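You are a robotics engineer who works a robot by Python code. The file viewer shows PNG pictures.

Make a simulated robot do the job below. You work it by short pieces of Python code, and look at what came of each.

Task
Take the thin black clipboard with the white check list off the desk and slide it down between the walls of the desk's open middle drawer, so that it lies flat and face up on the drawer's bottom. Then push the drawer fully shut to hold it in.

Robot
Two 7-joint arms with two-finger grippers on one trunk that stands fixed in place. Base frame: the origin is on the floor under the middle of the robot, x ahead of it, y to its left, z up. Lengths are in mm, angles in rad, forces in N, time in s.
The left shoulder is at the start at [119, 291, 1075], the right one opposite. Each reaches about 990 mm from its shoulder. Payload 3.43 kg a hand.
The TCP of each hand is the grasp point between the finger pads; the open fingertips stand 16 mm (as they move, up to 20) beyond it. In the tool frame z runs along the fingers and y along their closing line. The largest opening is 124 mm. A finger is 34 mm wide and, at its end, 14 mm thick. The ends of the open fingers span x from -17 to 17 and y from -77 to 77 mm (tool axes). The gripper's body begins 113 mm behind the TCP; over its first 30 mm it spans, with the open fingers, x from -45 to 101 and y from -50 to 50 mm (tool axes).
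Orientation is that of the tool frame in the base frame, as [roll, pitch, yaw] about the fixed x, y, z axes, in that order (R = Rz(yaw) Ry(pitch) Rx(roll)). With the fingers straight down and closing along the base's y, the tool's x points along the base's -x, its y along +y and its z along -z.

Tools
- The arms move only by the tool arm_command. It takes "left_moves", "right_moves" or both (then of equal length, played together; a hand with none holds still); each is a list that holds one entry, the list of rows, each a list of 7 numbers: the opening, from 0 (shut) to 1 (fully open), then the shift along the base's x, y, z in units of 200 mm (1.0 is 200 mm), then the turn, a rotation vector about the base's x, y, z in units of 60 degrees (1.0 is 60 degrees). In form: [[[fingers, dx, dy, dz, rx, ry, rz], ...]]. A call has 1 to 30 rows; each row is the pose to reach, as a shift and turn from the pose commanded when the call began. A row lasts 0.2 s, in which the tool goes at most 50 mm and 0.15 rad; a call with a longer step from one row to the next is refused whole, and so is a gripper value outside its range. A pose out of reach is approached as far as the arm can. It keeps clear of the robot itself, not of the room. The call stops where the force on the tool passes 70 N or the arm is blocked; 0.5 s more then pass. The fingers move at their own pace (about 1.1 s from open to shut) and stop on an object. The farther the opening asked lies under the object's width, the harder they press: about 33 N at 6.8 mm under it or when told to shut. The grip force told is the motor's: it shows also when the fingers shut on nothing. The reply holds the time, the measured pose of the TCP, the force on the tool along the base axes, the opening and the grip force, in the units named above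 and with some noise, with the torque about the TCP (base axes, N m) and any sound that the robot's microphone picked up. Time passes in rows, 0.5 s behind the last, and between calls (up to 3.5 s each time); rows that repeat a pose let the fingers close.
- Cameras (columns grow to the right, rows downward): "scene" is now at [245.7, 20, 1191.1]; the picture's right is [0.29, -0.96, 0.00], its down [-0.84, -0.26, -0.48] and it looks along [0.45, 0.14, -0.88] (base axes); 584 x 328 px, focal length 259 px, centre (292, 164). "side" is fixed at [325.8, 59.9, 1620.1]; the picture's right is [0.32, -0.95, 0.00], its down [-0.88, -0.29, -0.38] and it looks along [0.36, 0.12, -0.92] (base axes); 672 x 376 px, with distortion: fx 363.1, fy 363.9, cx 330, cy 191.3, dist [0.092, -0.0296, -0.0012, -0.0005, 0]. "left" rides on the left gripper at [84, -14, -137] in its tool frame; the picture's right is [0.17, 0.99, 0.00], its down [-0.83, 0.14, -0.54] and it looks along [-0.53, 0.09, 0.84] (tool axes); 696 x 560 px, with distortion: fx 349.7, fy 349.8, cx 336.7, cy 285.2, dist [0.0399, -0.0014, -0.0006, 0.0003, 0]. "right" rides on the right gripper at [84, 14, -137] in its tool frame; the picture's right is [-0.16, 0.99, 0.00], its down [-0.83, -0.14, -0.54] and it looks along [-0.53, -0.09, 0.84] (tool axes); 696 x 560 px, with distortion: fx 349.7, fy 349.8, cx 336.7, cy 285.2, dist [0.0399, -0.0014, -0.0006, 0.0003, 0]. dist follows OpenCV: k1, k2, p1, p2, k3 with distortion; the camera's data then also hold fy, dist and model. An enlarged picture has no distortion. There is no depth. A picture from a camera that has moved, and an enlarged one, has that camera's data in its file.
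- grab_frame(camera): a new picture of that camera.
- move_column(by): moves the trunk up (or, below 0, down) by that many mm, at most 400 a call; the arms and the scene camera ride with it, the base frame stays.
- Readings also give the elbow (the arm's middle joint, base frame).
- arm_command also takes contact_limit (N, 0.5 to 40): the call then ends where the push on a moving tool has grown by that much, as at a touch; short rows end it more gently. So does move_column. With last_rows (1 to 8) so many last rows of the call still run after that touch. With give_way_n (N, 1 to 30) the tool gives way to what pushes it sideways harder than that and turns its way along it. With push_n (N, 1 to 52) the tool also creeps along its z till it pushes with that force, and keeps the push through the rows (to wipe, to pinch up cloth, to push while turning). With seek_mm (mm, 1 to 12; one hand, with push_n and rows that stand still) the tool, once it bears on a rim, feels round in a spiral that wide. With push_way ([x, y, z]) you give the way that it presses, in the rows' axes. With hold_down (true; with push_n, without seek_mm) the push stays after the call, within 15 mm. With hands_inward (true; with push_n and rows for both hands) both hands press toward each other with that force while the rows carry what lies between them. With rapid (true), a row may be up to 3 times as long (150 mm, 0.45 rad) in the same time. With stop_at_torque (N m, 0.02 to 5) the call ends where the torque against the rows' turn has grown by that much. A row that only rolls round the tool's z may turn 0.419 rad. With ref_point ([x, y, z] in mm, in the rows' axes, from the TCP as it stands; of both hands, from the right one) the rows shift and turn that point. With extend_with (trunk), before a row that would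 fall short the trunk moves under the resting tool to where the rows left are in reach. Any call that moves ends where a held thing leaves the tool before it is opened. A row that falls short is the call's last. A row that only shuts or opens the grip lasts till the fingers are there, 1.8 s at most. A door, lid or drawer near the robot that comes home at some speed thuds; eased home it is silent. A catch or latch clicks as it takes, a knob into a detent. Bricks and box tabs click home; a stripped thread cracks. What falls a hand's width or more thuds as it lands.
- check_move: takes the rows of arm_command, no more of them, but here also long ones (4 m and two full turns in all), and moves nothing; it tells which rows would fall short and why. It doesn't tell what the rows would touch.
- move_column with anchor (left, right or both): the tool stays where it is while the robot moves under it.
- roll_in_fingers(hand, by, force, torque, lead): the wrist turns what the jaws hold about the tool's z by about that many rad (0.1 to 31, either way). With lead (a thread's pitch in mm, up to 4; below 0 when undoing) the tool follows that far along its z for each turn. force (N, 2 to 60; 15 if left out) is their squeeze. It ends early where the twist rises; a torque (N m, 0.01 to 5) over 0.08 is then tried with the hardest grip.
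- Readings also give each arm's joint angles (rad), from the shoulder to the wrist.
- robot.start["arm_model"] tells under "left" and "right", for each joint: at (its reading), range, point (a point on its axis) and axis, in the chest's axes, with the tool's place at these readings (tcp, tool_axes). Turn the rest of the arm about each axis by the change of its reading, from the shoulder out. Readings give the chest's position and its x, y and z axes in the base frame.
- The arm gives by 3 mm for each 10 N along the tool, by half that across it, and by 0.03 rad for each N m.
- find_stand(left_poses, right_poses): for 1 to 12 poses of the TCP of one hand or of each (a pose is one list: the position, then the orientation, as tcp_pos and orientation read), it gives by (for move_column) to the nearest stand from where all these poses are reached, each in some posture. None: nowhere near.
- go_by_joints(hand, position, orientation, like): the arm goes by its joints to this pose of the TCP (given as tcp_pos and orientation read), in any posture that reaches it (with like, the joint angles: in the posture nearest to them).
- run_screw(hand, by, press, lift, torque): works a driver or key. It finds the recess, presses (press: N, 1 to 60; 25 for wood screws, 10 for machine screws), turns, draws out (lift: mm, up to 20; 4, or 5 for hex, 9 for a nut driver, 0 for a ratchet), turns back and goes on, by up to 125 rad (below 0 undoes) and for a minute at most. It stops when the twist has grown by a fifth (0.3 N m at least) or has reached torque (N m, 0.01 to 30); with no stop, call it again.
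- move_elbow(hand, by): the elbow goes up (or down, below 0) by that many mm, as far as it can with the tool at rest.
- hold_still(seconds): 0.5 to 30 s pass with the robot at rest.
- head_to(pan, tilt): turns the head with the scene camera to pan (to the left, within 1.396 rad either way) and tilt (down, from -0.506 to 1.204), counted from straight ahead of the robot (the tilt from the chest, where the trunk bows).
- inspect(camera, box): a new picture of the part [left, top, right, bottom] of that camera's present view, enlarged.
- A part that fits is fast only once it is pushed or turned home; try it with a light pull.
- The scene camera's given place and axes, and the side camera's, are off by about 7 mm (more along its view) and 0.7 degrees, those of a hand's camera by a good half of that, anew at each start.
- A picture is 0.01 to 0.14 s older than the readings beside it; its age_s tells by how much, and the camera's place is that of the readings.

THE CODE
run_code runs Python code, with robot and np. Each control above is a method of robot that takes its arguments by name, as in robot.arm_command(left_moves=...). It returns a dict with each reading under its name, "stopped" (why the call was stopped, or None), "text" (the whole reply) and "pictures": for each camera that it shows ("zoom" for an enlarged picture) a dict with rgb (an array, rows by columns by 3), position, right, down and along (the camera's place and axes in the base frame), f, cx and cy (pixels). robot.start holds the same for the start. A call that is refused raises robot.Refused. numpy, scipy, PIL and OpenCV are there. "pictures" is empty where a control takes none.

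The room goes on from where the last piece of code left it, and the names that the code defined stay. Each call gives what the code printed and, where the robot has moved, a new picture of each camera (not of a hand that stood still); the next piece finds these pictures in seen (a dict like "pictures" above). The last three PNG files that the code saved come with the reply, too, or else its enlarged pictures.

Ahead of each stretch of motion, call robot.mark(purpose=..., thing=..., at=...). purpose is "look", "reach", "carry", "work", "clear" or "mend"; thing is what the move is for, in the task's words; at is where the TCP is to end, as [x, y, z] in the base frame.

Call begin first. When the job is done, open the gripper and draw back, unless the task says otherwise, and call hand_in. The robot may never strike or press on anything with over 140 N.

Request:
begin()

```text
The code runs in /workdir/runs/start0.
time: 0.0
left_tcp_pos: [534.4, 377.8, 1047.9]
left_orientation: [3.141, 0.0, 3.141]
left_wrist_force: [-0.2, 1.0, -0.1]
left_torque: [0.01, 0.02, 0.02]
left_opening: 124.4
left_grip_force: 0.1
left_joint angles: [0.311, 2.529, 0.644, 1.831, -1.318, 0.84, 2.443]
left_elbow: [262.4, 500.5, 1368.2]
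right_tcp_pos: [578.2, -121.2, 995.7]
right_orientation: [-3.141, -0.001, -3.14]
right_wrist_force: [-0.2, 0.5, 0.2]
right_torque: [0.0, 0.01, 0.01]
right_opening: 123.9
right_grip_force: 0.1
right_joint angles: [2.943, 0.264, -1.848, 1.628, -1.459, 0.654, 2.878]
right_elbow: [418.6, -362.3, 1307.5]
trunk travel left (down, up): [-226.0, 365.0]
chest position: [104.0, 0.5, 1088.8]
chest axes: [[0.7751, 0.0003, -0.6318], [-0.0004, 1.0, 0.0], [0.6318, 0.0003, 0.7751]]
head pan, tilt: [0.293, 1.075]
at 0 s; pictures: scene, right, left, side
```

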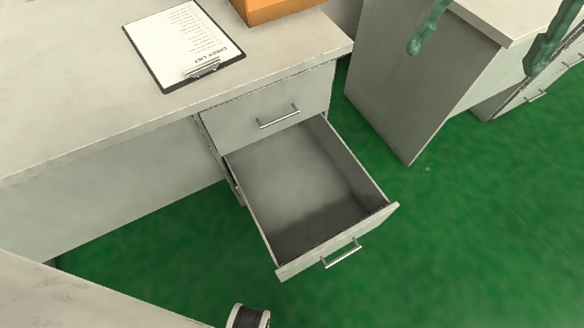

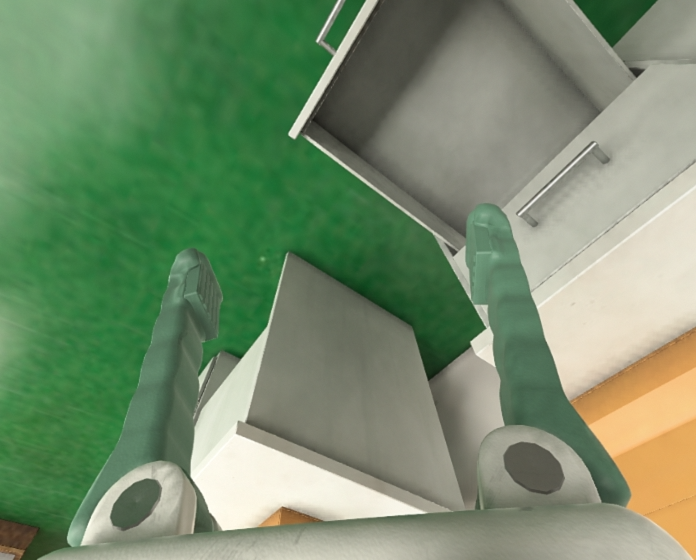

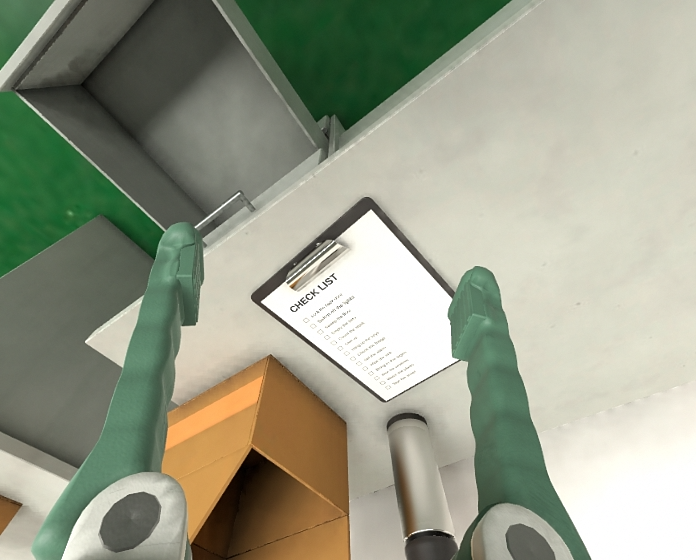

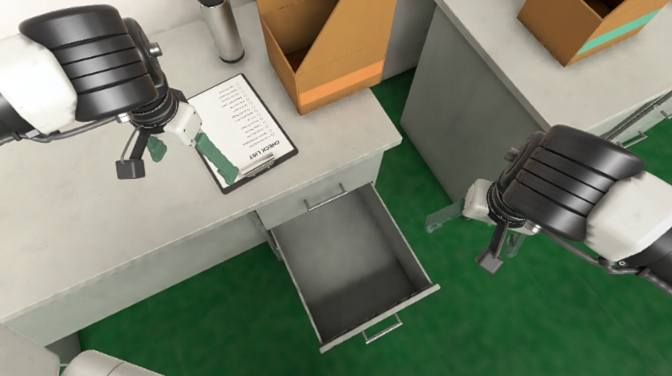

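```python
import json
s=robot.start
print(s.keys())
for k,p in s['pictures'].items():
    print(k,{a:(b if a!='rgb' else b.shape) for a,b in p.items()})
print(json.dumps(s['arm_model'],default=lambda o:o.tolist()))
```

```text
dict_keys(['stopped', 'text', 'time', 'left_tcp_pos', 'left_orientation', 'left_wrist_force', 'left_torque', 'left_opening', 'left_grip_force', 'left_joint angles', 'left_elbow', 'right_tcp_pos', 'right_orientation', 'right_wrist_force', 'right_torque', 'right_opening', 'right_grip_force', 'right_joint angles', 'right_elbow', 'trunk travel left (down, up)', 'chest position', 'chest axes', 'head pan, tilt', 'pictures', 'arm_model'])
scene {'position': array([ 245.7,   20. , 1191.1]), 'right': array([ 0.2898, -0.9571,  0.    ]), 'down': array([-0.8421, -0.255 , -0.4752]), 'along': array([ 0.4548,  0.1377, -0.8799]), 'f': 259.3, 'cx': 292.0, 'cy': 164.0, 'age_s': 0.023, 'rgb': (328, 584, 3)}
right {'position': array([ 494.1, -109.3, 1134.1]), 'right': array([1.649e-01, 9.863e-01, 1.000e-04]), 'down': array([ 0.8302, -0.1388,  0.5398]), 'along': array([ 0.5325, -0.089 , -0.8417]), 'f': 349.7, 'cx': 336.7, 'cy': 285.2, 'fy': 349.8, 'dist': array([ 0.0399, -0.0014, -0.0006,  0.0003,  0.    ]), 'model': 'radial', 'age_s': 0.022, 'rgb': (560, 696, 3)}
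left {'position': array([ 450.9,  364.2, 1185.5]), 'right': array([-0.1662,  0.9861,  0.0012]), 'down': array([0.8305, 0.1394, 0.5393]), 'along': array([ 0.5316,  0.0906, -0.8422]), 'f': 349.7, 'cx': 336.7, 'cy': 285.2, 'fy': 349.8, 'dist': array([ 0.0399, -0.0014, -0.0006,  0.0003,  0.    ]), 'model': 'radial', 'age_s': 0.017, 'rgb': (560, 696, 3)}
side {'position': array([ 325.8,   59.9, 1620.1]), 'right': array([ 0.317 , -0.9484,  0.    ]), 'down': array([-0.876 , -0.2928, -0.3832]), 'along': array([ 0.3634,  0.1215, -0.9237]), 'f': 363.1, 'cx': 330.0, 'cy': 191.3, 'fy': 363.9, 'dist': array([ 0.092 , -0.0296, -0.0012, -0.0005,  0.    ]), 'model': 'radial', 'age_s': 0.018, 'rgb': (376, 672, 3)}
{"left": {"at": [0.31049, 2.52916, 0.6435, 1.83033, -1.31807, 0.83881, 2.44346], "range": [[-1.15192, 2.96706], [-0.40143, 2.56563], [-2.56563, 2.56563], [0.03491, 2.51327], [-1.46608, 1.46608], [-2.00713, 2.00713], [-3.00197, 3.00197]], "point": [[20.0, 216.1, 0.0], [20.0, 291.0, 0.0], [-8.9, 357.3, 89.9], [-55.1, 496.4, 318.2], [134.6, 339.2, 444.4], [203.9, 377.6, 431.7], [238.7, 377.6, 389.0]], "axis": [[0.0, -1.0, 0.0], [0.9522, 0.0, 0.3055], [0.25, -0.5749, -0.7791], [0.7118, 0.6546, -0.2546], [0.0732, -0.4297, -0.9], [-0.4984, 0.7659, -0.4062], [-0.6318, -0.0001, 0.7751]], "slides": [false, false, false, false, false, false, false], "tcp": [358.7, 377.6, 241.8], "tool_axes": [[-0.7751, -0.0003, -0.6318], [-0.0003, 1.0, -0.0001], [0.6318, 0.0001, -0.7751]]}, "right": {"at": [2.94228, 0.26302, -1.84795, 1.62892, -1.45997, 0.6538, 2.87875], "range": [[-1.15192, 2.96706], [-0.40143, 2.56563], [-2.56563, 2.56563], [0.03491, 2.51327], [-1.46608, 1.46608], [-2.00713, 2.00713], [-3.00197, 3.00197]], "point": [[20.0, -216.0, 0.0], [20.0, -291.0, 0.0], [42.1, -321.0, 109.3], [103.8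, -361.2, 370.3], [194.6, -108.7, 438.4], [271.4, -121.4, 418.8], [306.2, -121.5, 376.2]], "axis": [[0.0, -1.0, 0.0], [0.9802, 0.0, -0.198], [0.1912, -0.26, 0.9465], [-0.9287, 0.2641, 0.2602], [0.2093, -0.2057, 0.956], [0.2014, 0.9657, 0.1637], [0.6322, -0.0005, -0.7748]], "slides": [false, false, false, false, false, false, false], "tcp": [426.3, -121.6, 229.0], "tool_axes": [[-0.7748, -0.0004, -0.6322], [0.0, 1.0, -0.0006], [0.6322, -0.0005, -0.7748]]}}
at 0 s; pictures: none, as the robot has not moved
```

```python
import cv2
from PIL import Image, ImageDraw
from scipy.spatial.transform import Rotation as Rot
np.set_printoptions(precision=3,suppress=True,linewidth=150)
def ray(p,uv):
    u,v=uv
    if 'dist' in p and p.get('dist') is not None:
        K=np.array([[p['f'],0,p['cx']],[0,p.get('fy',p['f']),p['cy']],[0,0,1.]])
        x,y=cv2.undistortPoints(np.array([[[u,v]]],float),K,np.array(p['dist'],float))[0,0]
    else:
        x=(u-p['cx'])/p['f']; y=(v-p['cy'])/p.get('fy',p['f'])
    d=np.array(p['along'])+x*np.array(p['right'])+y*np.array(p['down'])
    return np.array(p['position'],float), d/np.linalg.norm(d)
def proj(p,X):
    d=np.array(X,float)-p['position']
    c=np.array([d@p['right'],d@p['down'],d@p['along']])
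    if 'dist' in p and p.get('dist') is not None:
        K=np.array([[p['f'],0,p['cx']],[0,p.get('fy',p['f']),p['cy']],[0,0,1.]])
        return cv2.projectPoints(c[None],np.zeros(3),np.zeros(3),K,np.array(p['dist'],float))[0][0,0]
    return np.array([p['cx']+p['f']*c[0]/c[2],p['cy']+p.get('fy',p['f'])*c[1]/c[2]])
def tri(obs):
    A=np.zeros((3,3));b=np.zeros(3);rs=[]
    for p,uv in obs:
        o,d=ray(p,uv);M=np.eye(3)-np.outer(d,d);A+=M;b+=M@o;rs.append((o,d))
    X=np.linalg.solve(A,b)
    return X,[round(float(np.linalg.norm(np.cross(X-o,d))),1) for o,d in rs]
def onz(p,uv,z):
    o,d=ray(p,uv);return o+d*(z-o[2])/d[2]
Z={}
def zoom(name,cam,box):
    r=robot.inspect(camera=cam,box=box)
    p=r['pictures']['zoom'];Z[name]=p
    Image.fromarray(p['rgb']).save(name+'.png')
    print(name,p['rgb'].shape,p['f'],p['cx'],p['cy'])
    return p
S0=dict(robot.start['pictures'])
zoom('sc_clip','scene',[110,0,260,110]);
zoom('l_clip','left',[230,180,480,420]);
zoom('sd_clip','side',[170,60,320,210]);
```

```text
sc_clip (328, 584, 3) 773.3 611.1 489.0
l_clip (562, 696, 3) 823.0 305.6 246.4
sd_clip (378, 672, 3) 926.2 549.1 330.0
at 0 s; pictures: sc_clip.png, l_clip.png, sd_clip.png
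```

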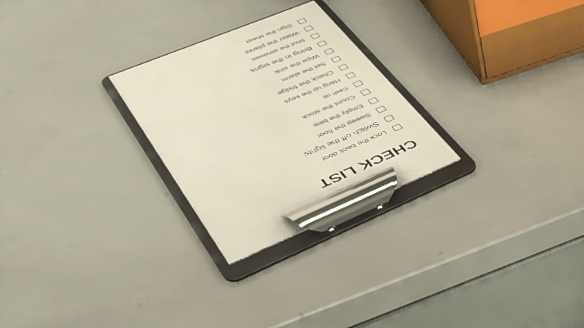

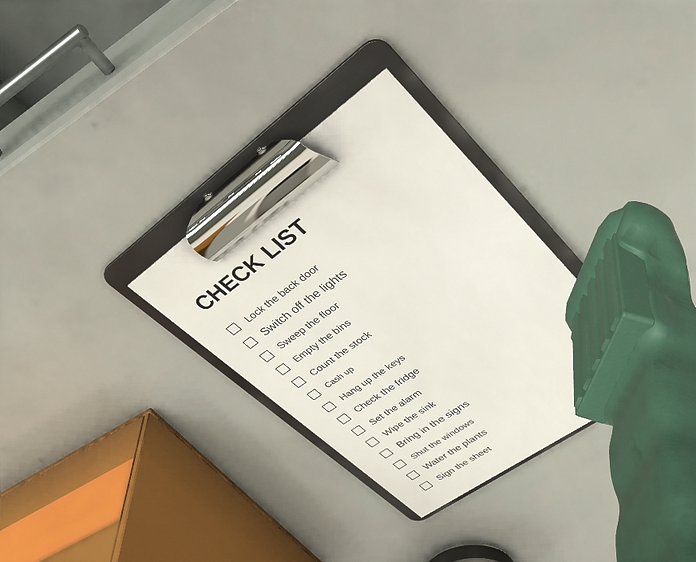

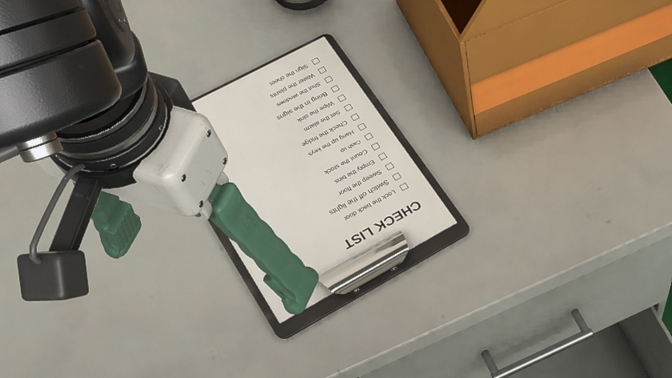

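```python
zoom('sc_dr','scene',[190,70,420,300]);
zoom('sd_dr','side',[240,150,450,360]);
zoom('r_dr','right',[270,0,696,370]);
```

```text
sc_dr (328, 584, 3) 369.8 273.5 134.1
sd_dr (378, 672, 3) 663.0 309.0 75.1
r_dr (562, 696, 3) 542.8 155.0 430.7
at 0 s; pictures: sc_dr.png, sd_dr.png, r_dr.png
```

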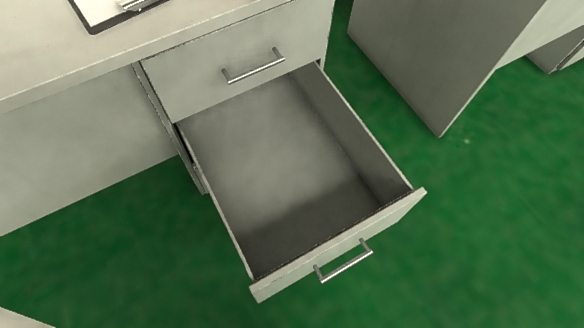

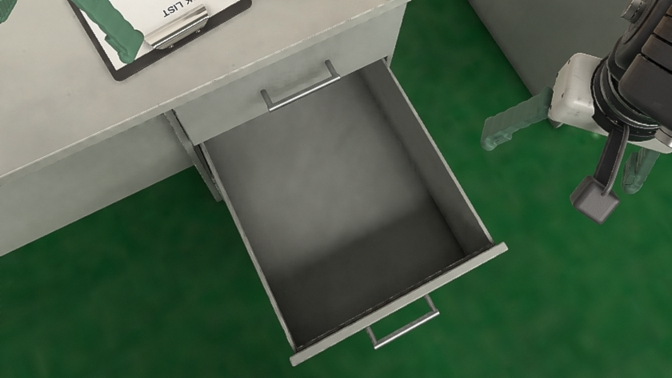

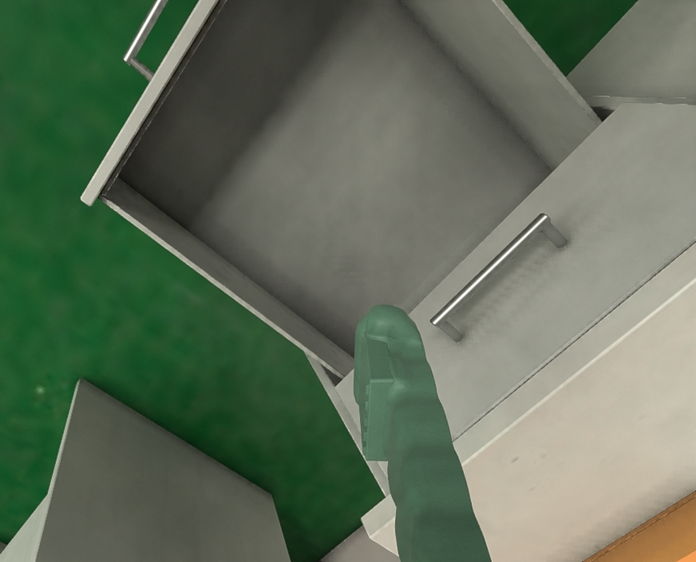

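```python
zoom('l_dr','left',[0,0,380,300]);
Image.fromarray(S0['scene']['rgb']).resize((584*2,328*2),Image.LANCZOS).save('sc2.png')
Image.fromarray(S0['side']['rgb']).resize((672*2,376*2),Image.LANCZOS).save('sd2.png')
```

```text
l_dr (562, 696, 3) 659.0 614.4 528.6
at 0 s; pictures: l_dr.png, sc2.png, sd2.png
```

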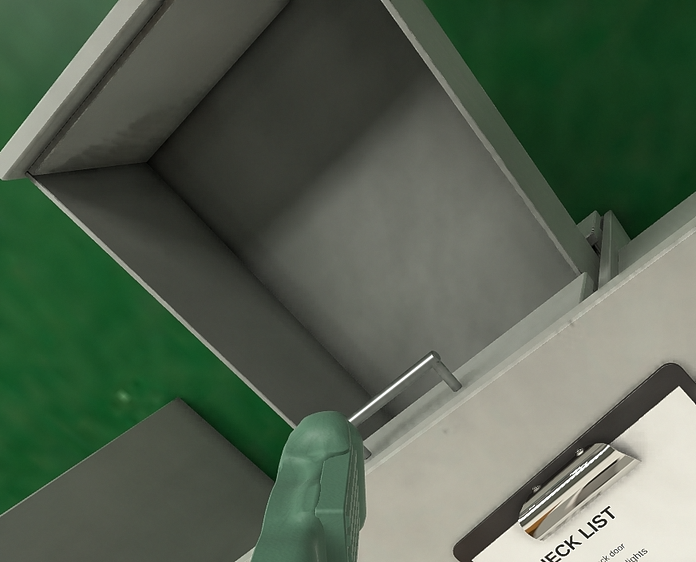

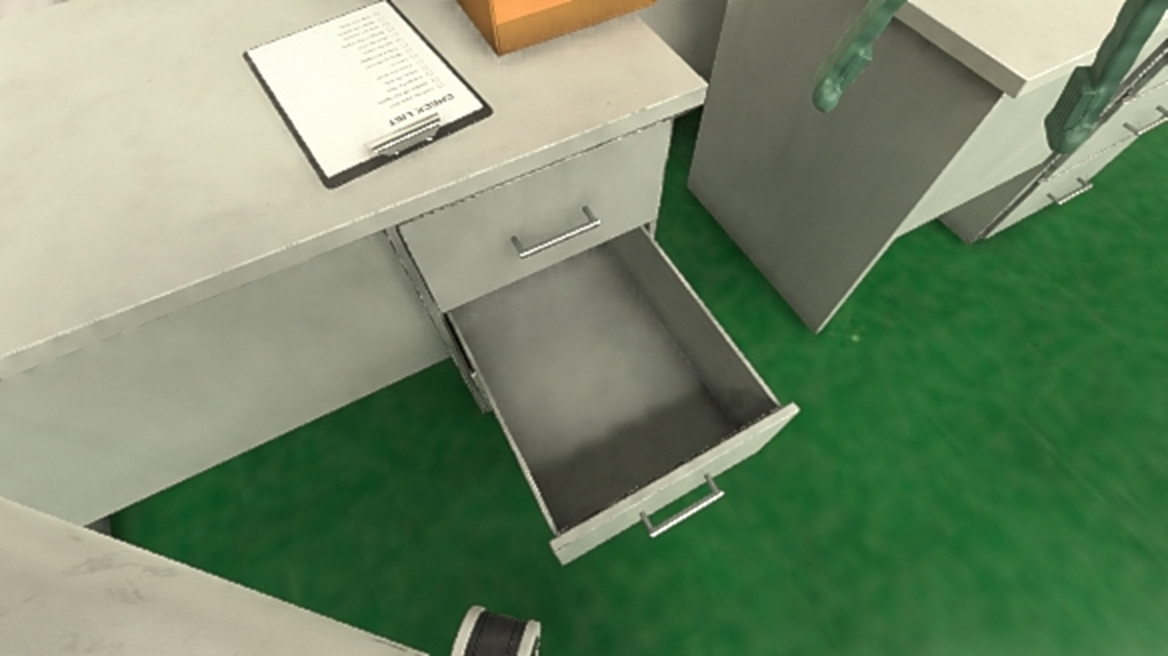

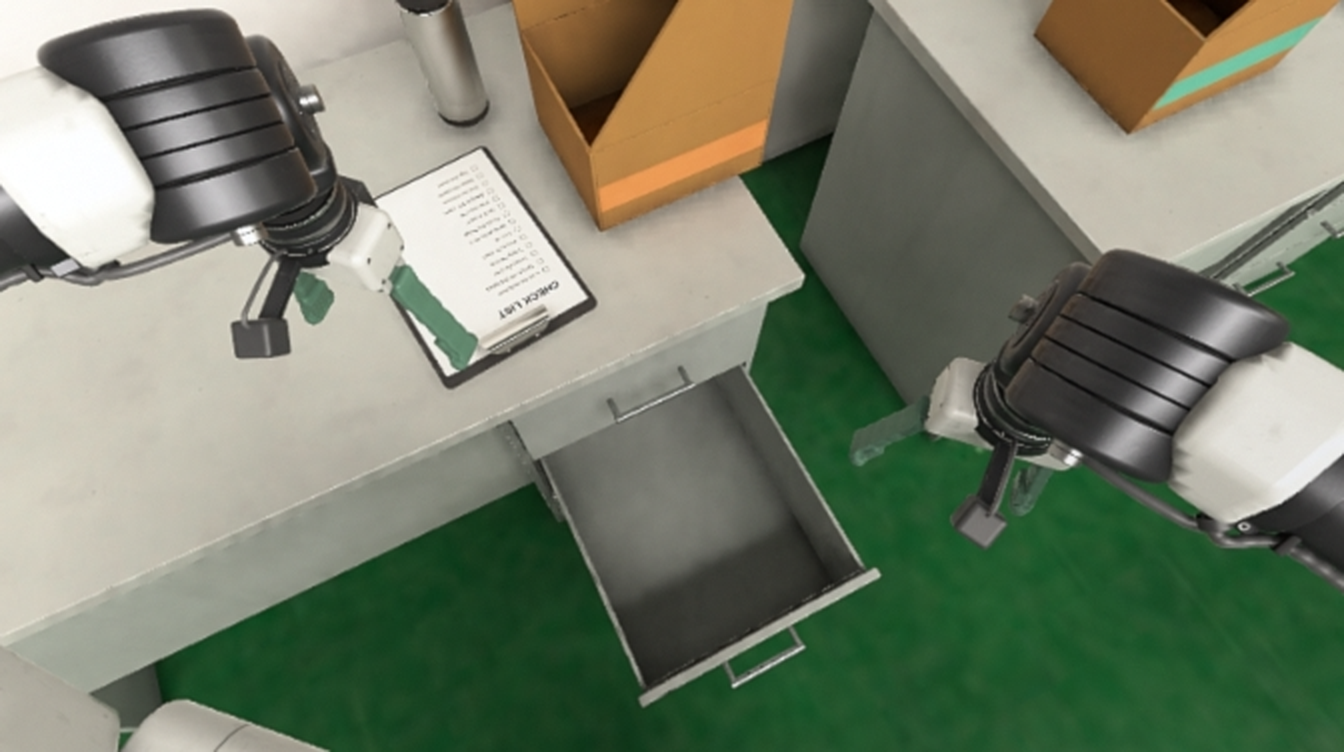

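```python
def T(**k): 
    X,e=tri([(Z[a] if a in Z else S0[a],b) for a,b in k.items()]);return X.round(1),e
pts={
'paperNL':dict(sc_clip=(228,264),l_clip=(387,69),sd_clip=(280,322)),
'paperNR':dict(sc_clip=(461,158),l_clip=(127,286),sd_clip=(457,222)),
'paperFR':dict(l_clip=(420,517),sd_clip=(324,37)),
'cb1':dict(sc_clip=(397,127),l_clip=(233,329),sd_clip=(404,187)),
'cb12':dict(sc_clip=(302,21),l_clip=(426,486),sd_clip=(316,61)),
'boxcorner':dict(sc_clip=(483,84),l_clip=(149,409),sd_clip=(474,139)),
'h1L':dict(sc_dr=(228,82),sd_dr=(270,109),r_dr=(546,216),l_dr=(436,355)),
'h1R':dict(sc_dr=(284,58),sd_dr=(339,77),r_dr=(433,322)),
'frRo':dict(sc_dr=(427,192),sd_dr=(508,249),r_dr=(81,199)),
'frRi':dict(sc_dr=(422,187),sd_dr=(503,242),r_dr=(91,206),l_dr=(3,181)),
'frLi':dict(sc_dr=(250,287),sd_dr=(290,358)),
'h2R':dict(sc_dr=(372,251),sd_dr=(438,312),r_dr=(128,60)),
'h2L':dict(sc_dr=(322,281),sd_dr=(375,346)),
'botFR':dict(l_dr=(148,162),sd_dr=(466,256)),
'deskR':dict(scene=(353.5,42),side=(402,138),left=(85,342),r_dr=(361,518)),
}
for k,v in pts.items(): print(k,*T(**v))
```

```text
paperNL [597.9 443.  733.5] [8.0, 11.8, 4.0]
paperNR [759.8 306.5 747.5] [11.2, 14.1, 3.4]
paperFR [908.6 521.9 793.4] [3.6, 3.6]
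cb1 [783.4 377.5 746.2] [11.6, 14.9, 3.7]
cb12 [911.3 540.6 742.4] [13.2, 16.6, 3.7]
boxcorner [864.5 327.  746.3] [12.9, 15.0, 2.3]
h1L [658.5 238.3 585.4] [10.1, 3.5, 4.5, 10.4]
h1R [754.1 149.9 571.8] [3.6, 3.2, 6.6]
frRo [ 592.  -215.2  443.3] [1.1, 3.4, 2.4]
frRi [ 598.3 -201.2  465.9] [7.9, 5.8, 2.2, 11.3]
frLi [305.5  84.5 455. ] [1.0, 1.0]
h2R [ 463.4 -140.3  346.9] [1.8, 3.2, 4.1]
h2L [369.1 -48.8 358.1] [0.6, 0.6]
botFR [ 593.4 -180.2  274.8] [6.6, 6.6]
deskR [886.2  35.  741.6] [8.8, 1.7, 16.3, 10.8]
at 0 s; pictures: none, as the robot has not moved
```

```python
import time
def mosaic(cam,scale=3,n=4):
    p0=robot.grab_frame(camera=cam)['pictures'][cam]
    H,W=p0['rgb'].shape[:2]
    f=p0['f']*scale;cx=p0['cx']*scale;cy=p0['cy']*scale
    out=np.zeros((H*scale,W*scale,3),np.float32);wt=np.zeros((H*scale,W*scale),np.float32)
    bw=W/scale;bh=H/scale
    for i in range(n):
        for j in range(n):
            l=i*(W-bw)/(n-1);t=j*(H-bh)/(n-1)
            z=robot.inspect(camera=cam,box=[int(l),int(t),int(l+bw),int(t+bh)])['pictures']['zoom']
            s=f/z['f']
            M=np.array([[s,0,cx-s*z['cx']],[0,s,cy-s*z['cy']]])
            h,w=z['rgb'].shape[:2]
            m=np.minimum.outer(np.minimum(np.arange(h),np.arange(h)[::-1]),np.minimum(np.arange(w),np.arange(w)[::-1])).astype(np.float32)+0.01
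            mw=cv2.warpAffine(m,M,(W*scale,H*scale))
            out+=cv2.warpAffine(z['rgb'].astype(np.float32),M,(W*scale,H*scale),borderMode=cv2.BORDER_REPLICATE)*mw[...,None];wt+=mw
    q={k:np.array(z[k]) for k in ('position','right','down','along')}
    q.update(f=f,cx=cx,cy=cy,rgb=(out/np.maximum(wt,1e-6)[...,None]).clip(0,255).astype(np.uint8))
    return q
t=time.time()
M0={}
for c in ('scene','side'):
    M0[c]=mosaic(c);Image.fromarray(M0[c]['rgb']).save('m_'+c+'.png')
print(time.time()-t,{k:v for k,v in Z['l_dr'].items() if k!='rgb'})
```

```text
23.480764865875244 {'position': array([ 450.9,  364.2, 1185.5]), 'right': array([-0.166,  0.986,  0.001]), 'down': array([0.831, 0.139, 0.539]), 'along': array([ 0.532,  0.091, -0.842]), 'f': 659.0, 'cx': 614.4, 'cy': 528.6, 'age_s': 0.017}
at 0 s; pictures: m_scene.png
```

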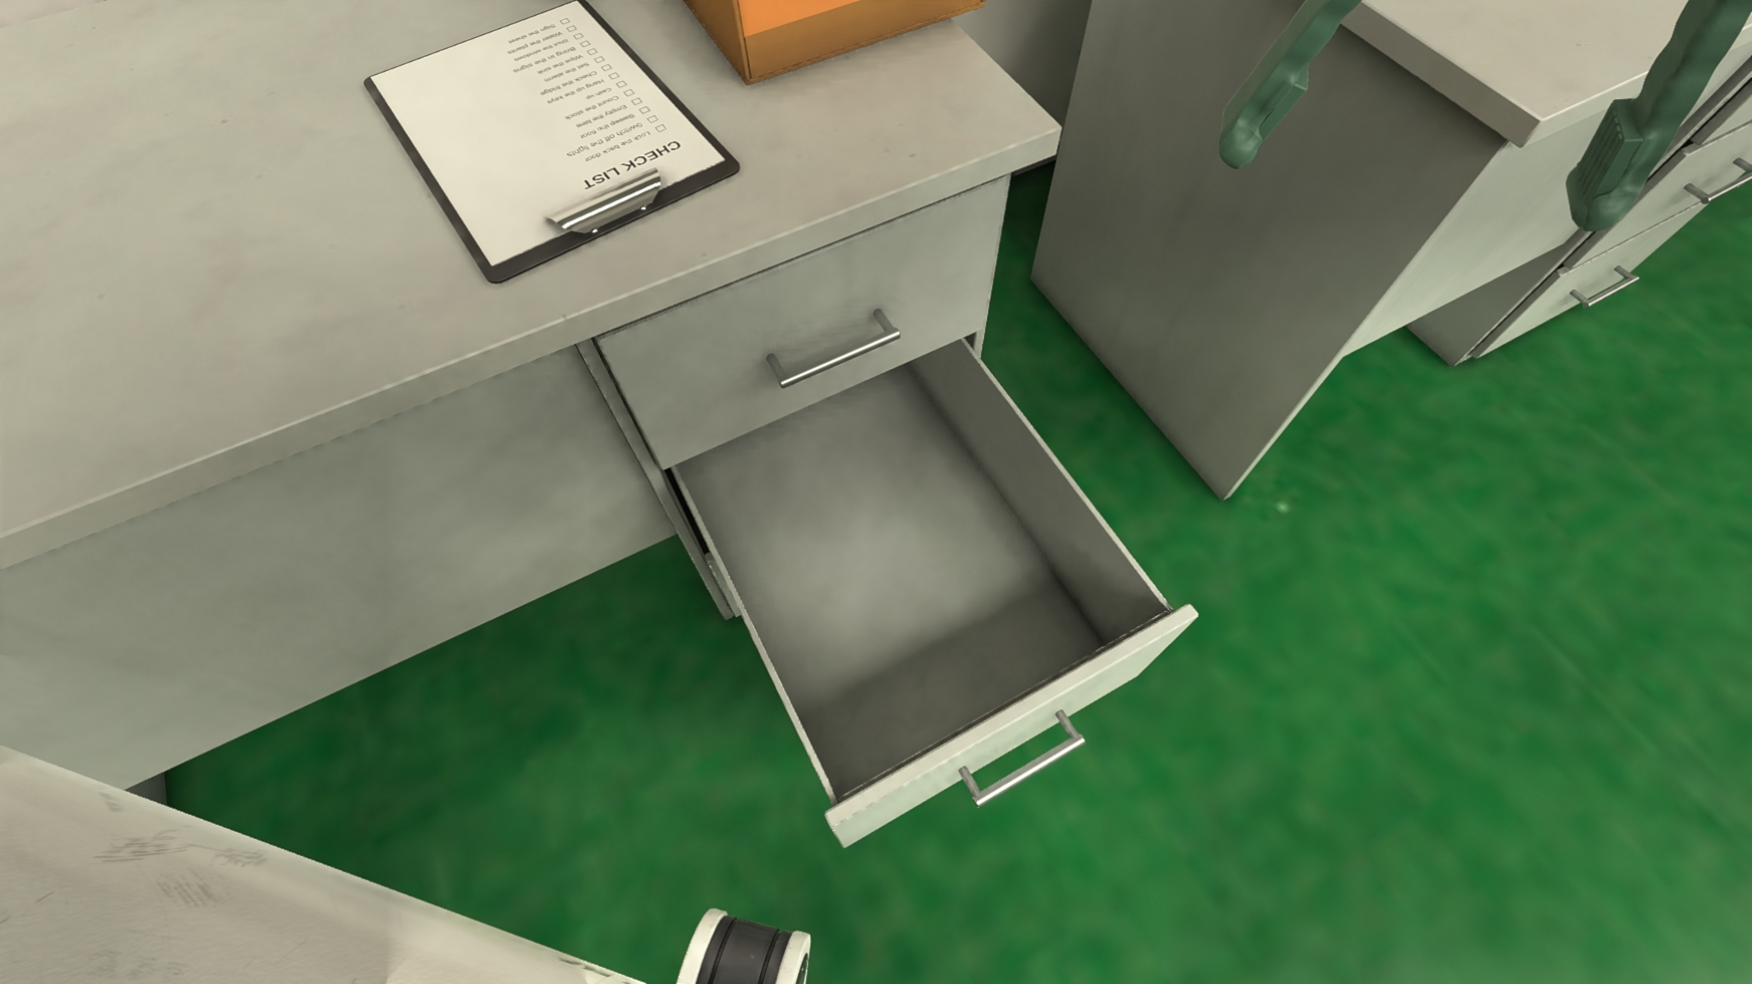

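```python
for c in ('left','right'):
    M0[c]=mosaic(c)
def crop(p,box,name,k=1):
    im=Image.fromarray(p['rgb']).crop(box)
    if k!=1: im=im.resize((int(im.width*k),int(im.height*k)),Image.LANCZOS)
    im.save(name+'.png')
crop(M0['side'],(400,100,1500,1100),'c_side')
crop(M0['left'],(0,0,1500,1300),'c_left')
crop(M0['right'],(600,0,2088,1400),'c_right')
```

```text
at 0 s; pictures: c_side.png, c_left.png, c_right.png
```

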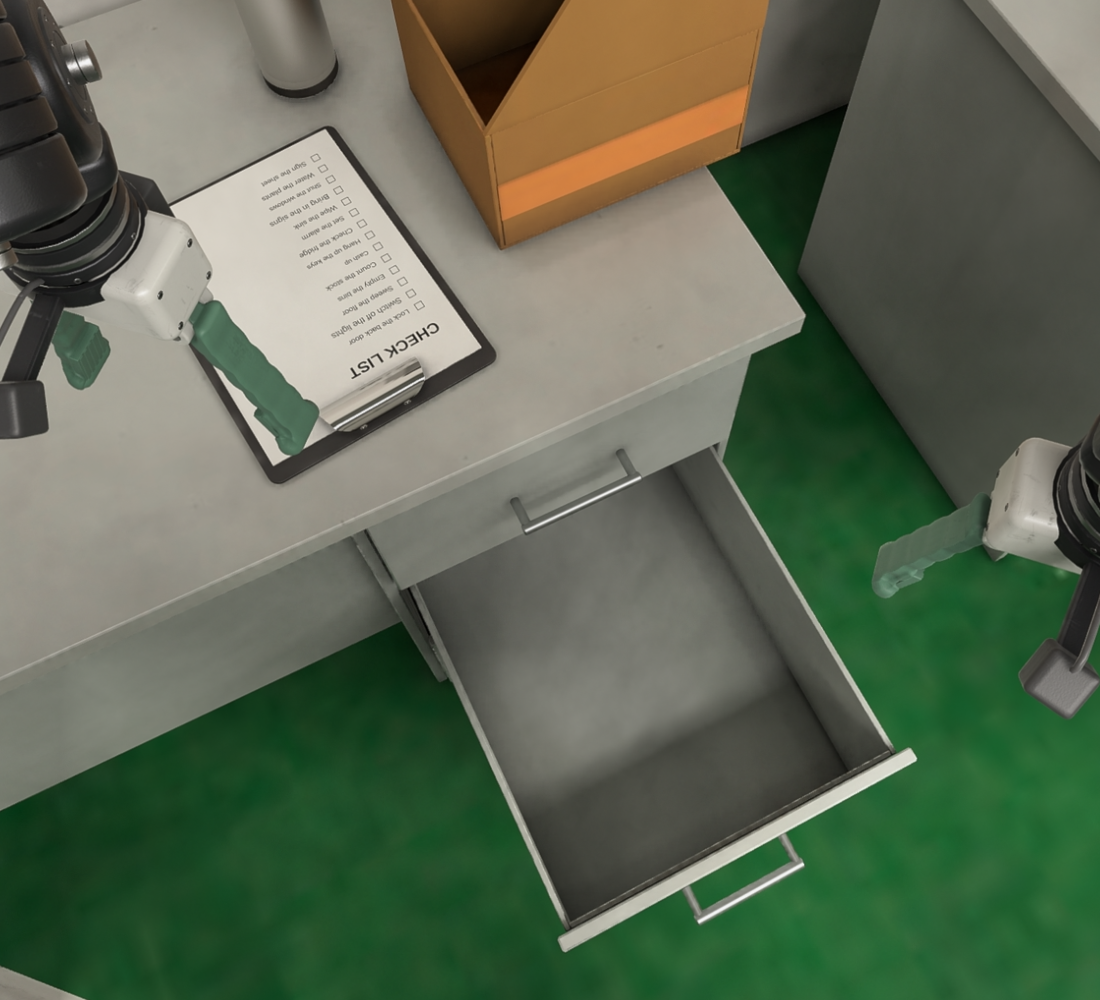

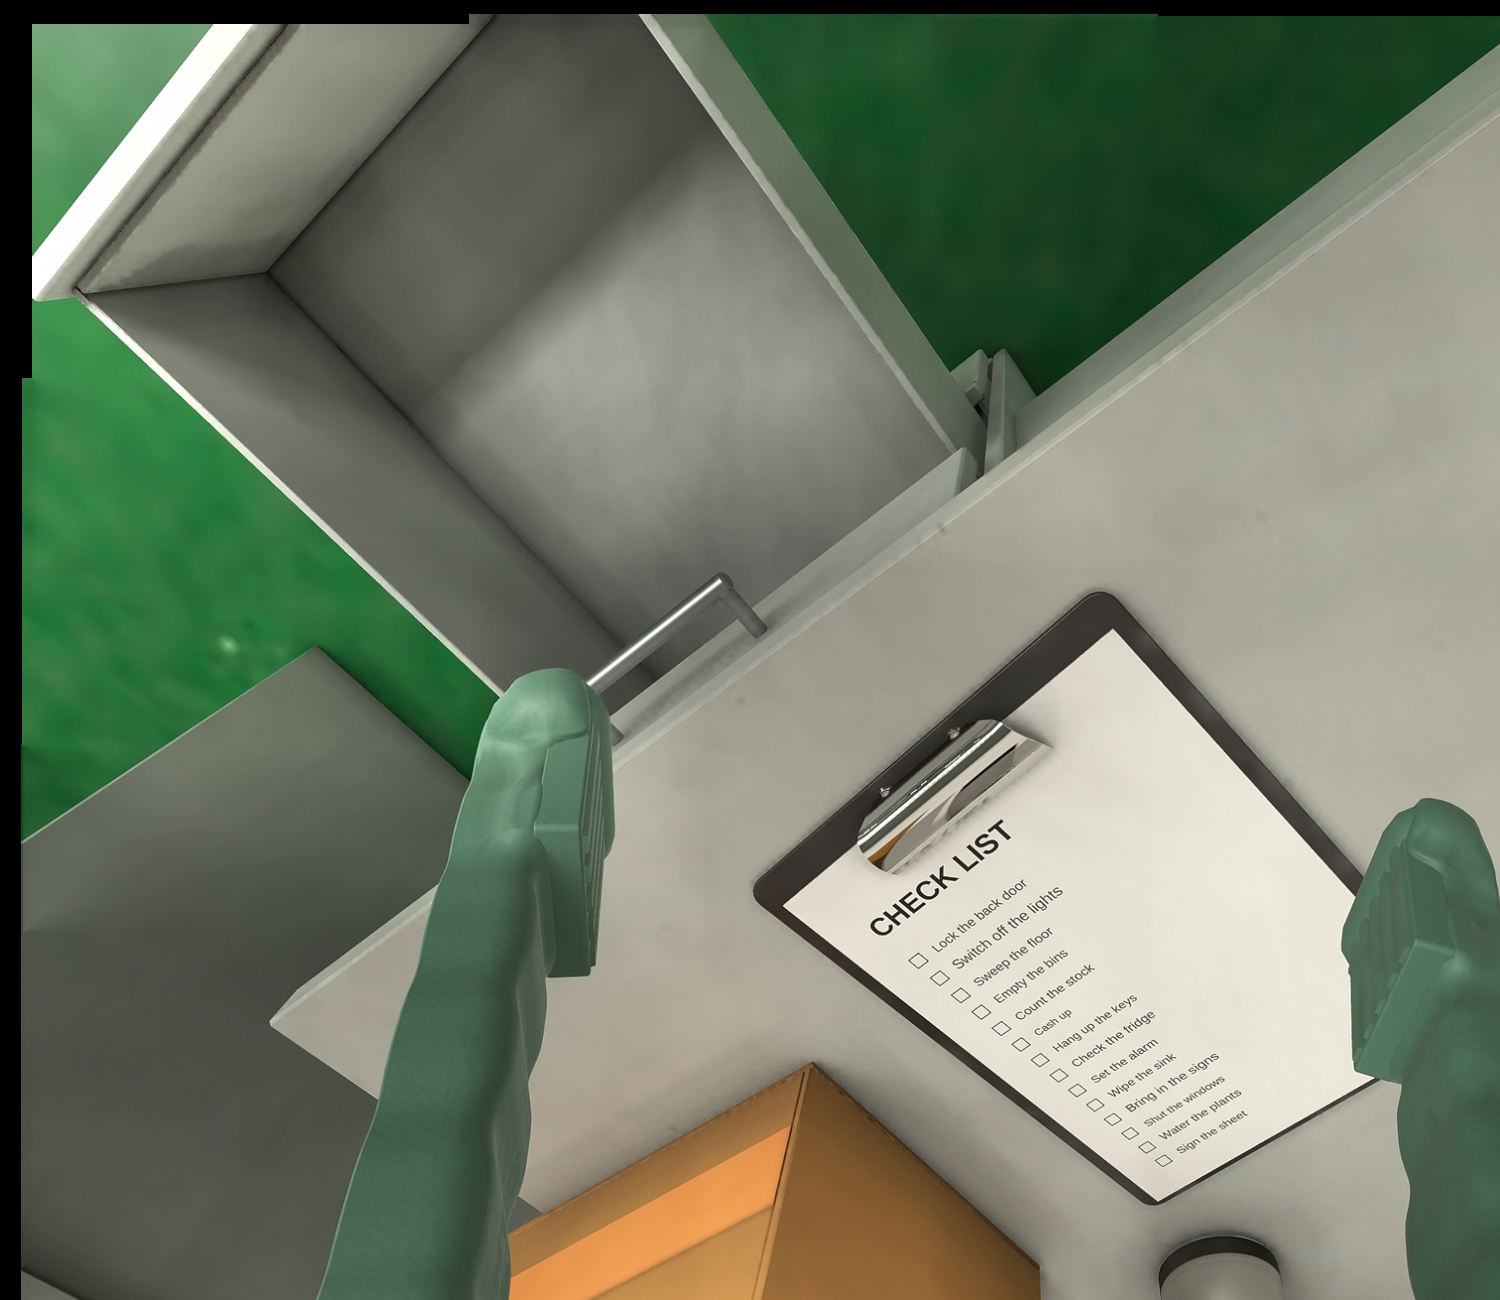

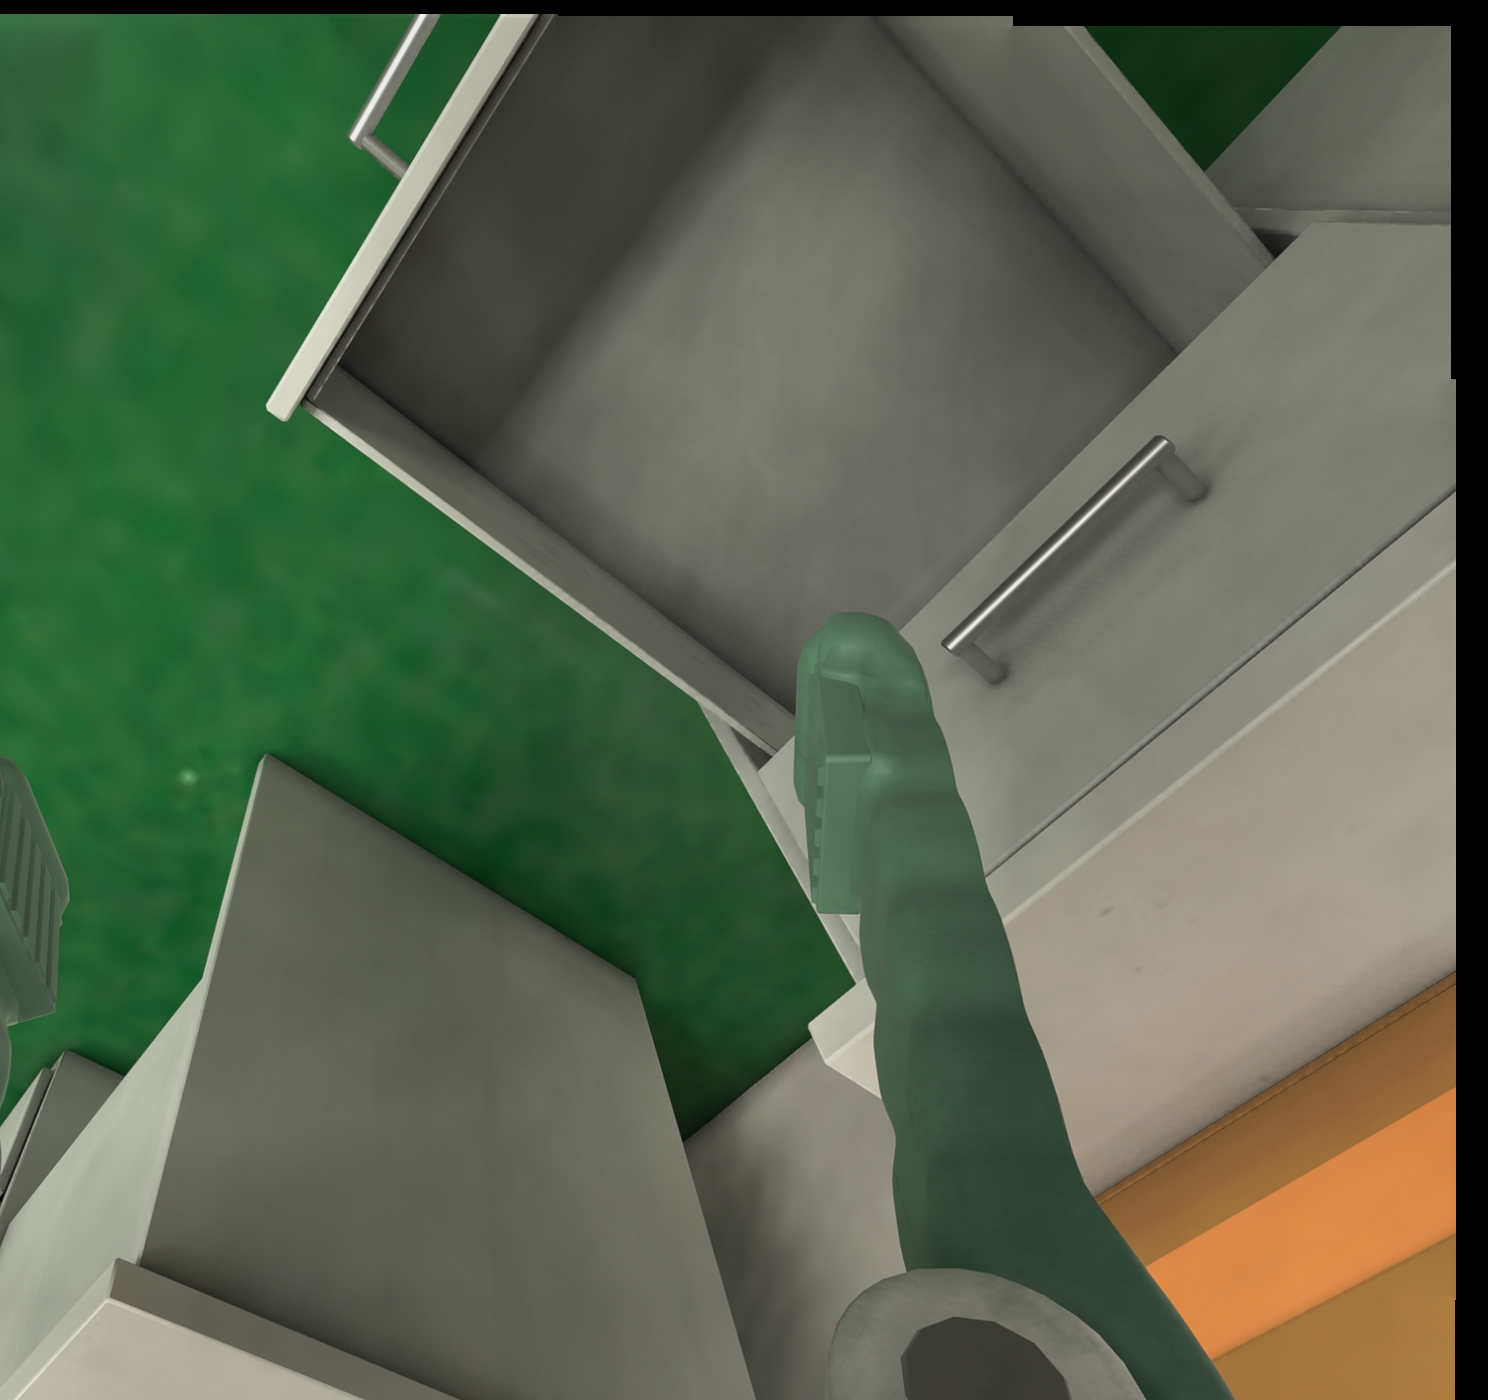

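```python
from scipy.optimize import least_squares
off={'scene':(0,0),'side':(400,100),'left':(0,0),'right':(600,0)}
# each point: (uname, vname, zname), observations
P=[
(('u1','v1',0),dict(scene=(1282,507),left=(229,645),right=(188,776))),
(('u2','v2',0),dict(scene=(1032,278),side=(799,273),right=(636,978))),
(('u3','v3',0),dict(scene=(1223,499),left=(318,648),right=(268,755))),
(('u4','v4','zd'),dict(scene=(912,155),side=(661,313),right=(1105,911))),
(('u5','v5','zd'),dict(scene=(704,255),left=(741,701))),
(('u6','v6','zd'),dict(scene=(566,319),left=(942,528),side=(343,522))),
(('udR','vd','zd'),dict(scene=(1060,127),side=(804,315),left=(270,1023),right=(826,1063))),
(('udR','vd','zdb'),dict(side=(801,333),right=(808,1026))),
(('ubox','vbox','zd'),dict(scene=(748,84),side=(503,250),left=(812,1062))),
(('uNL','vNL','zp'),dict(scene=(492,265),side=(273,465),left=(1113,629))),
(('uNR','vNR','zp'),dict(scene=(725,159),side=(482,347),left=(783,906))),
(('uFR','vFR','zp'),dict(scene=(577,1),side=(326,129),left=(1158,1201))),
(('uFL','vFL','zp'),dict(scene=(371,77))),
(('uc1','vc1','zp'),dict(scene=(660,128),side=(419,305),left=(918,960))),
(('uc2','vc2','zp'),dict(scene=(565,21),side=(316,158),left=(1163,1160))),
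(('urL','vrL','zr'),dict(scene=(595,231),side=(364,427),left=(953,733))),
(('urR','vrR','zr'),dict(scene=(643,208),side=(408,402),left=(885,792))),
(('ufL','vf1','zf1b'),dict(scene=(663,469),side=(401,590),left=(962,448),right=(1309,223))),
(('uhL','vh1','zh1'),dict(scene=(781,385),side=(525,531),left=(726,578),right=(1166,441))),
(('uhR','vh1','zh1'),dict(scene=(899,333),side=(640,476),right=(948,649))),
(('uhR','vh2','zh2'),dict(scene=(1083,738),side=(802,863),right=(355,140))),
(('uhL','vh2','zh2'),dict(scene=(977,802),side=(698,920))),
(('ufR','vfo','zft'),dict(scene=(1198,614),side=(917,757),right=(266,408))),
(('ufR','vfi','zft'),dict(scene=(1189,604),side=(909,748),right=(286,422),left=(36,301))),
(('ufL','vfi','zft'),dict(scene=(824,813),side=(558,939))),
(('ufL','vfo','zft'),dict(scene=(830,826),side=(565,952))),
(('ufL','vfo','zfb'),dict(scene=(845,848))),
(('uiR','vi','zb'),dict(left=(268,272))),
]
n=[0]
def line(t,**obs):
    for c,l in obs.items():
        for uv in l:
            n[0]+=1
            P.append((tuple(('_%s%d'%('uvz'[i],n[0]) if a is None else a) for i,a in enumerate(t)),{c:uv}))
line((None,'vd','zd'),left=[(1500,115),(620,767)],right=[(1455,563),(1003,920)],side=[(0,680)],scene=[(0,538)])
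line(('uoR',None,'zw'),scene=[(965,340),(1172,608)],side=[(714,447),(893,749)],left=[(78,298),(500,692)],right=[(305,410),(697,700)])
line(('uiL',None,'zw'),left=[(640,15),(950,455)],scene=[(675,467),(838,800)],side=[(416,586),(570,925)])
line(('uiR',None,'zb'),right=[(340,367),(793,714)],left=[(620,637)],scene=[(1100,638)],side=[(845,765)])
line(('uiL',None,'zb'),right=[(875,17),(1178,352)])
line((None,'vi','zb'),left=[(493,17)])
def axes(psi): return np.array([[np.sin(psi),-np.cos(psi),0],[np.cos(psi),np.sin(psi),0],[0,0,1.]]).T
psi0=np.radians(47)
init={}
for t,o in P:
    ob=[(M0[c],np.add(uv,off[c])) for c,uv in o.items()]
    if len(ob)>1: X=tri(ob)[0]
    else: X=onz(*ob[0],init.get(t[2],{'zb':275,'zw':440,'zfb':250}.get(t[2],0)))
    q=axes(psi0).T@X
    for a,b in zip(t,q):
        if isinstance(a,str): init.setdefault(a,b)
names=list(init);cams=['scene','side','left','right']
def corr(p,d):
    # correction in the camera's own axes
    A=np.array([p['right'],p['down'],p['along']],float).T
    U_,_,Vt=np.linalg.svd(A);A=U_@Vt
    B=A@Rot.from_rotvec(d[3:]).as_matrix()
    q=dict(p);q.update(position=np.array(p['position'])+A@d[:3],right=B[:,0],down=B[:,1],along=B[:,2]);return q
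sig={'scene':[4,4,6,.008,.008,.008],'side':[4,4,6,.008,.008,.008],'left':[2.3,2.3,3,.005,.005,.005],'right':[2.3,2.3,3,.005,.005,.005]}
def res(x,verbose=False):
    A=axes(x[0]);d={c:x[1+6*i:7+6*i] for i,c in enumerate(cams)};val=dict(zip(names,x[25:]))
    C={c:corr(M0[c],d[c]) for c in cams};r=[]
    for t,o in P:
        X=A@np.array([val[a] if isinstance(a,str) else a for a in t])
        for c,uv in o.items():
            e=proj(C[c],X)-np.add(uv,off[c]);r+=list(e/1.5)
            if verbose and np.linalg.norm(e)>2.5: print(t,c,e)
    for c in cams: r+=list(d[c]/sig[c])
    return np.array(r)
x0=np.r_[psi0,np.zeros(24),[init[k] for k in names]]
sol=least_squares(res,x0,x_scale='jac',loss='soft_l1',f_scale=2)
res(sol.x,True)
cov=np.linalg.inv(sol.jac.T@sol.jac);sd=np.sqrt(np.diag(cov))
print('psi',np.degrees(sol.x[0]),np.degrees(sd[0]))
D={c:sol.x[1+6*i:7+6*i] for i,c in enumerate(cams)};print(D)
V=dict(zip(names,sol.x[25:]))
print({k:(round(float(v),1),round(float(s),1)) for (k,v),s in zip(V.items(),sd[25:]) if k[0]!='_'})
```

```text
('u4', 'v4', 'zd') side [-1.286 31.531]
('udR', 'vd', 'zdb') side [-0.537 -2.598]
('uoR', '_v12', 'zw') left [-1.784  1.922]
psi 44.82198312573161 0.18229946245953182
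{'scene': array([  8.675,  -9.474, -10.84 ,   0.008,  -0.007,   0.012]), 'side': array([2.483, 1.242, 0.307, 0.009, 0.001, 0.005]), 'left': array([ 1.662, -5.354,  0.597, -0.   , -0.003,  0.003]), 'right': array([1.565, 1.234, 0.324, 0.003, 0.001, 0.   ])}
{'u1': (1076.6, 4.0), 'v1': (411.1, 4.0), 'u2': (994.3, 4.5), 'v2': (1068.1, 5.3), 'u3': (995.2, 3.9), 'v3': (474.5, 4.0), 'u4': (466.6, 2.7), 'v4': (686.1, 3.0), 'zd': (754.8, 2.6), 'u5': (264.1, 2.4), 'v5': (662.0, 2.8), 'u6': (146.1, 2.4), 'v6': (653.4, 2.7), 'udR': (600.9, 3.0), 'vd': (653.0, 2.7), 'zdb': (728.0, 2.9), 'ubox': (382.6, 2.6), 'vbox': (843.8, 3.4), 'uNL': (112.0, 2.4), 'vNL': (727.2, 2.9), 'zp': (760.9, 2.8), 'uNR': (320.6, 2.5), 'vNR': (752.9, 3.0), 'uFR': (283.9, 2.6), 'vFR': (1047.2, 4.3), 'uFL': (76.5, 2.9), 'vFL': (1021.2, 5.1), 'uc1': (287.1, 2.5), 'vc1': (818.2, 3.2), 'uc2': (262.6, 2.6), 'vc2': (1018.1, 4.1), 'urL': (195.9, 2.4), 'vrL': (727.0, 3.0), 'zr': (759.2, 2.9), 'urR': (239.5, 2.5), 'vrR': (732.7, 3.0), 'ufL': (160.7, 2.5), 'vf1': (671.4, 3.1), 'zf1b': (487.5, 3.4), 'uhL': (296.2, 2.5), 'vh1': (633.9, 2.9), 'zh1': (598.0, 2.9), 'uhR': (426.3, 2.6), 'vh2': (235.2, 3.1), 'zh2': (374.3, 5.6), 'ufR': (562.8, 2.8), 'vfo': (271.8, 2.9), 'zft': (476.6, 3.1), 'vfi': (284.7, 2.9), 'zfb': (242.4, 21.6), 'uiR': (548.5, 3.3), 'vi': (291.7, 3.5), 'zb': (270.2, 4.3), 'uoR': (554.5, 3.0), 'zw': (455.4, 3.7), 'uiL': (174.8, 2.6)}
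at 0 s; pictures: none, as the robot has not moved
```

```python
P[3][1].pop('side',None)
sol=least_squares(res,sol.x,x_scale='jac',loss='soft_l1',f_scale=2)
D={c:sol.x[1+6*i:7+6*i] for i,c in enumerate(cams)};print(D)
V=dict(zip(names,sol.x[25:]));psi=sol.x[0];A=axes(psi);print(np.degrees(psi))
print({k:round(float(v),1) for k,v in V.items() if k[0]!='_'})
C={c:corr(M0[c],D[c]) for c in cams}
ims=[]
for c in ('scene','side'):
  for h in ('left','right'):
    for sy in (-1,1):
        X=np.array(robot.start[h+'_tcp_pos'])+[0,sy*69,-16]
        uv=proj(C[c],X)
        H,W=M0[c]['rgb'].shape[:2]
        if 0<uv[0]<W and 0<uv[1]<H:
            l,t=int(uv[0]-70),int(uv[1]-70)
            im=Image.fromarray(M0[c]['rgb']).crop((l,t,l+140,t+140)).resize((420,420),Image.LANCZOS);d=ImageDraw.Draw(im)
            for cc,col in ((C[c],'red'),(M0[c],'blue')):
                q=[tuple((proj(cc,X+[a,b,0])-[l,t])*3) for a,b in ((-17,-7),(17,-7),(17,7),(-17,7),(-17,-7))]
                d.line(q,fill=col)
            d.text((3,3),c+h,fill='yellow');ims.append(im)
o=Image.new('RGB',(420*3,420*2))
for i,im in enumerate(ims): o.paste(im,(420*(i%3),420*(i//3)))
o.save('tips.png')
zoom('l_c2','left',[270,220,370,310]);zoom('sc_c2','scene',[165,45,245,95]);
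```

```text
{'scene': array([  8.701,  -9.426, -10.687,   0.008,  -0.007,   0.012]), 'side': array([3.152, 0.817, 0.014, 0.009, 0.   , 0.005]), 'left': array([ 1.537, -5.258,  0.399, -0.   , -0.003,  0.003]), 'right': array([1.84 , 0.98 , 0.365, 0.003, 0.001, 0.   ])}
44.81470718385062
{'u1': 1076.3, 'v1': 411.3, 'u2': 994.0, 'v2': 1068.2, 'u3': 995.0, 'v3': 474.7, 'u4': 465.7, 'v4': 685.0, 'zd': 755.0, 'u5': 264.0, 'v5': 662.0, 'u6': 146.0, 'v6': 653.4, 'udR': 600.6, 'vd': 652.9, 'zdb': 728.1, 'ubox': 382.5, 'vbox': 843.8, 'uNL': 112.0, 'vNL': 727.4, 'zp': 760.8, 'uNR': 320.6, 'vNR': 753.0, 'uFR': 283.9, 'vFR': 1047.5, 'uFL': 76.5, 'vFL': 1021.5, 'uc1': 287.2, 'vc1': 818.4, 'uc2': 262.6, 'vc2': 1018.5, 'urL': 195.8, 'vrL': 727.1, 'zr': 759.2, 'urR': 239.5, 'vrR': 732.8, 'ufL': 160.6, 'vf1': 671.4, 'zf1b': 487.6, 'uhL': 296.1, 'vh1': 633.8, 'zh1': 598.2, 'uhR': 426.1, 'vh2': 235.4, 'zh2': 374.7, 'ufR': 562.5, 'vfo': 272.0, 'zft': 476.8, 'vfi': 284.8, 'zfb': 243.3, 'uiR': 548.3, 'vi': 291.8, 'zb': 270.3, 'uoR': 554.2, 'zw': 455.7, 'uiL': 174.7}
l_c2 (562, 696, 3) 2187.1 452.1 406.8
sc_c2 (328, 584, 3) 1701.2 862.7 780.6
at 0 s; pictures: tips.png, l_c2.png, sc_c2.png
```

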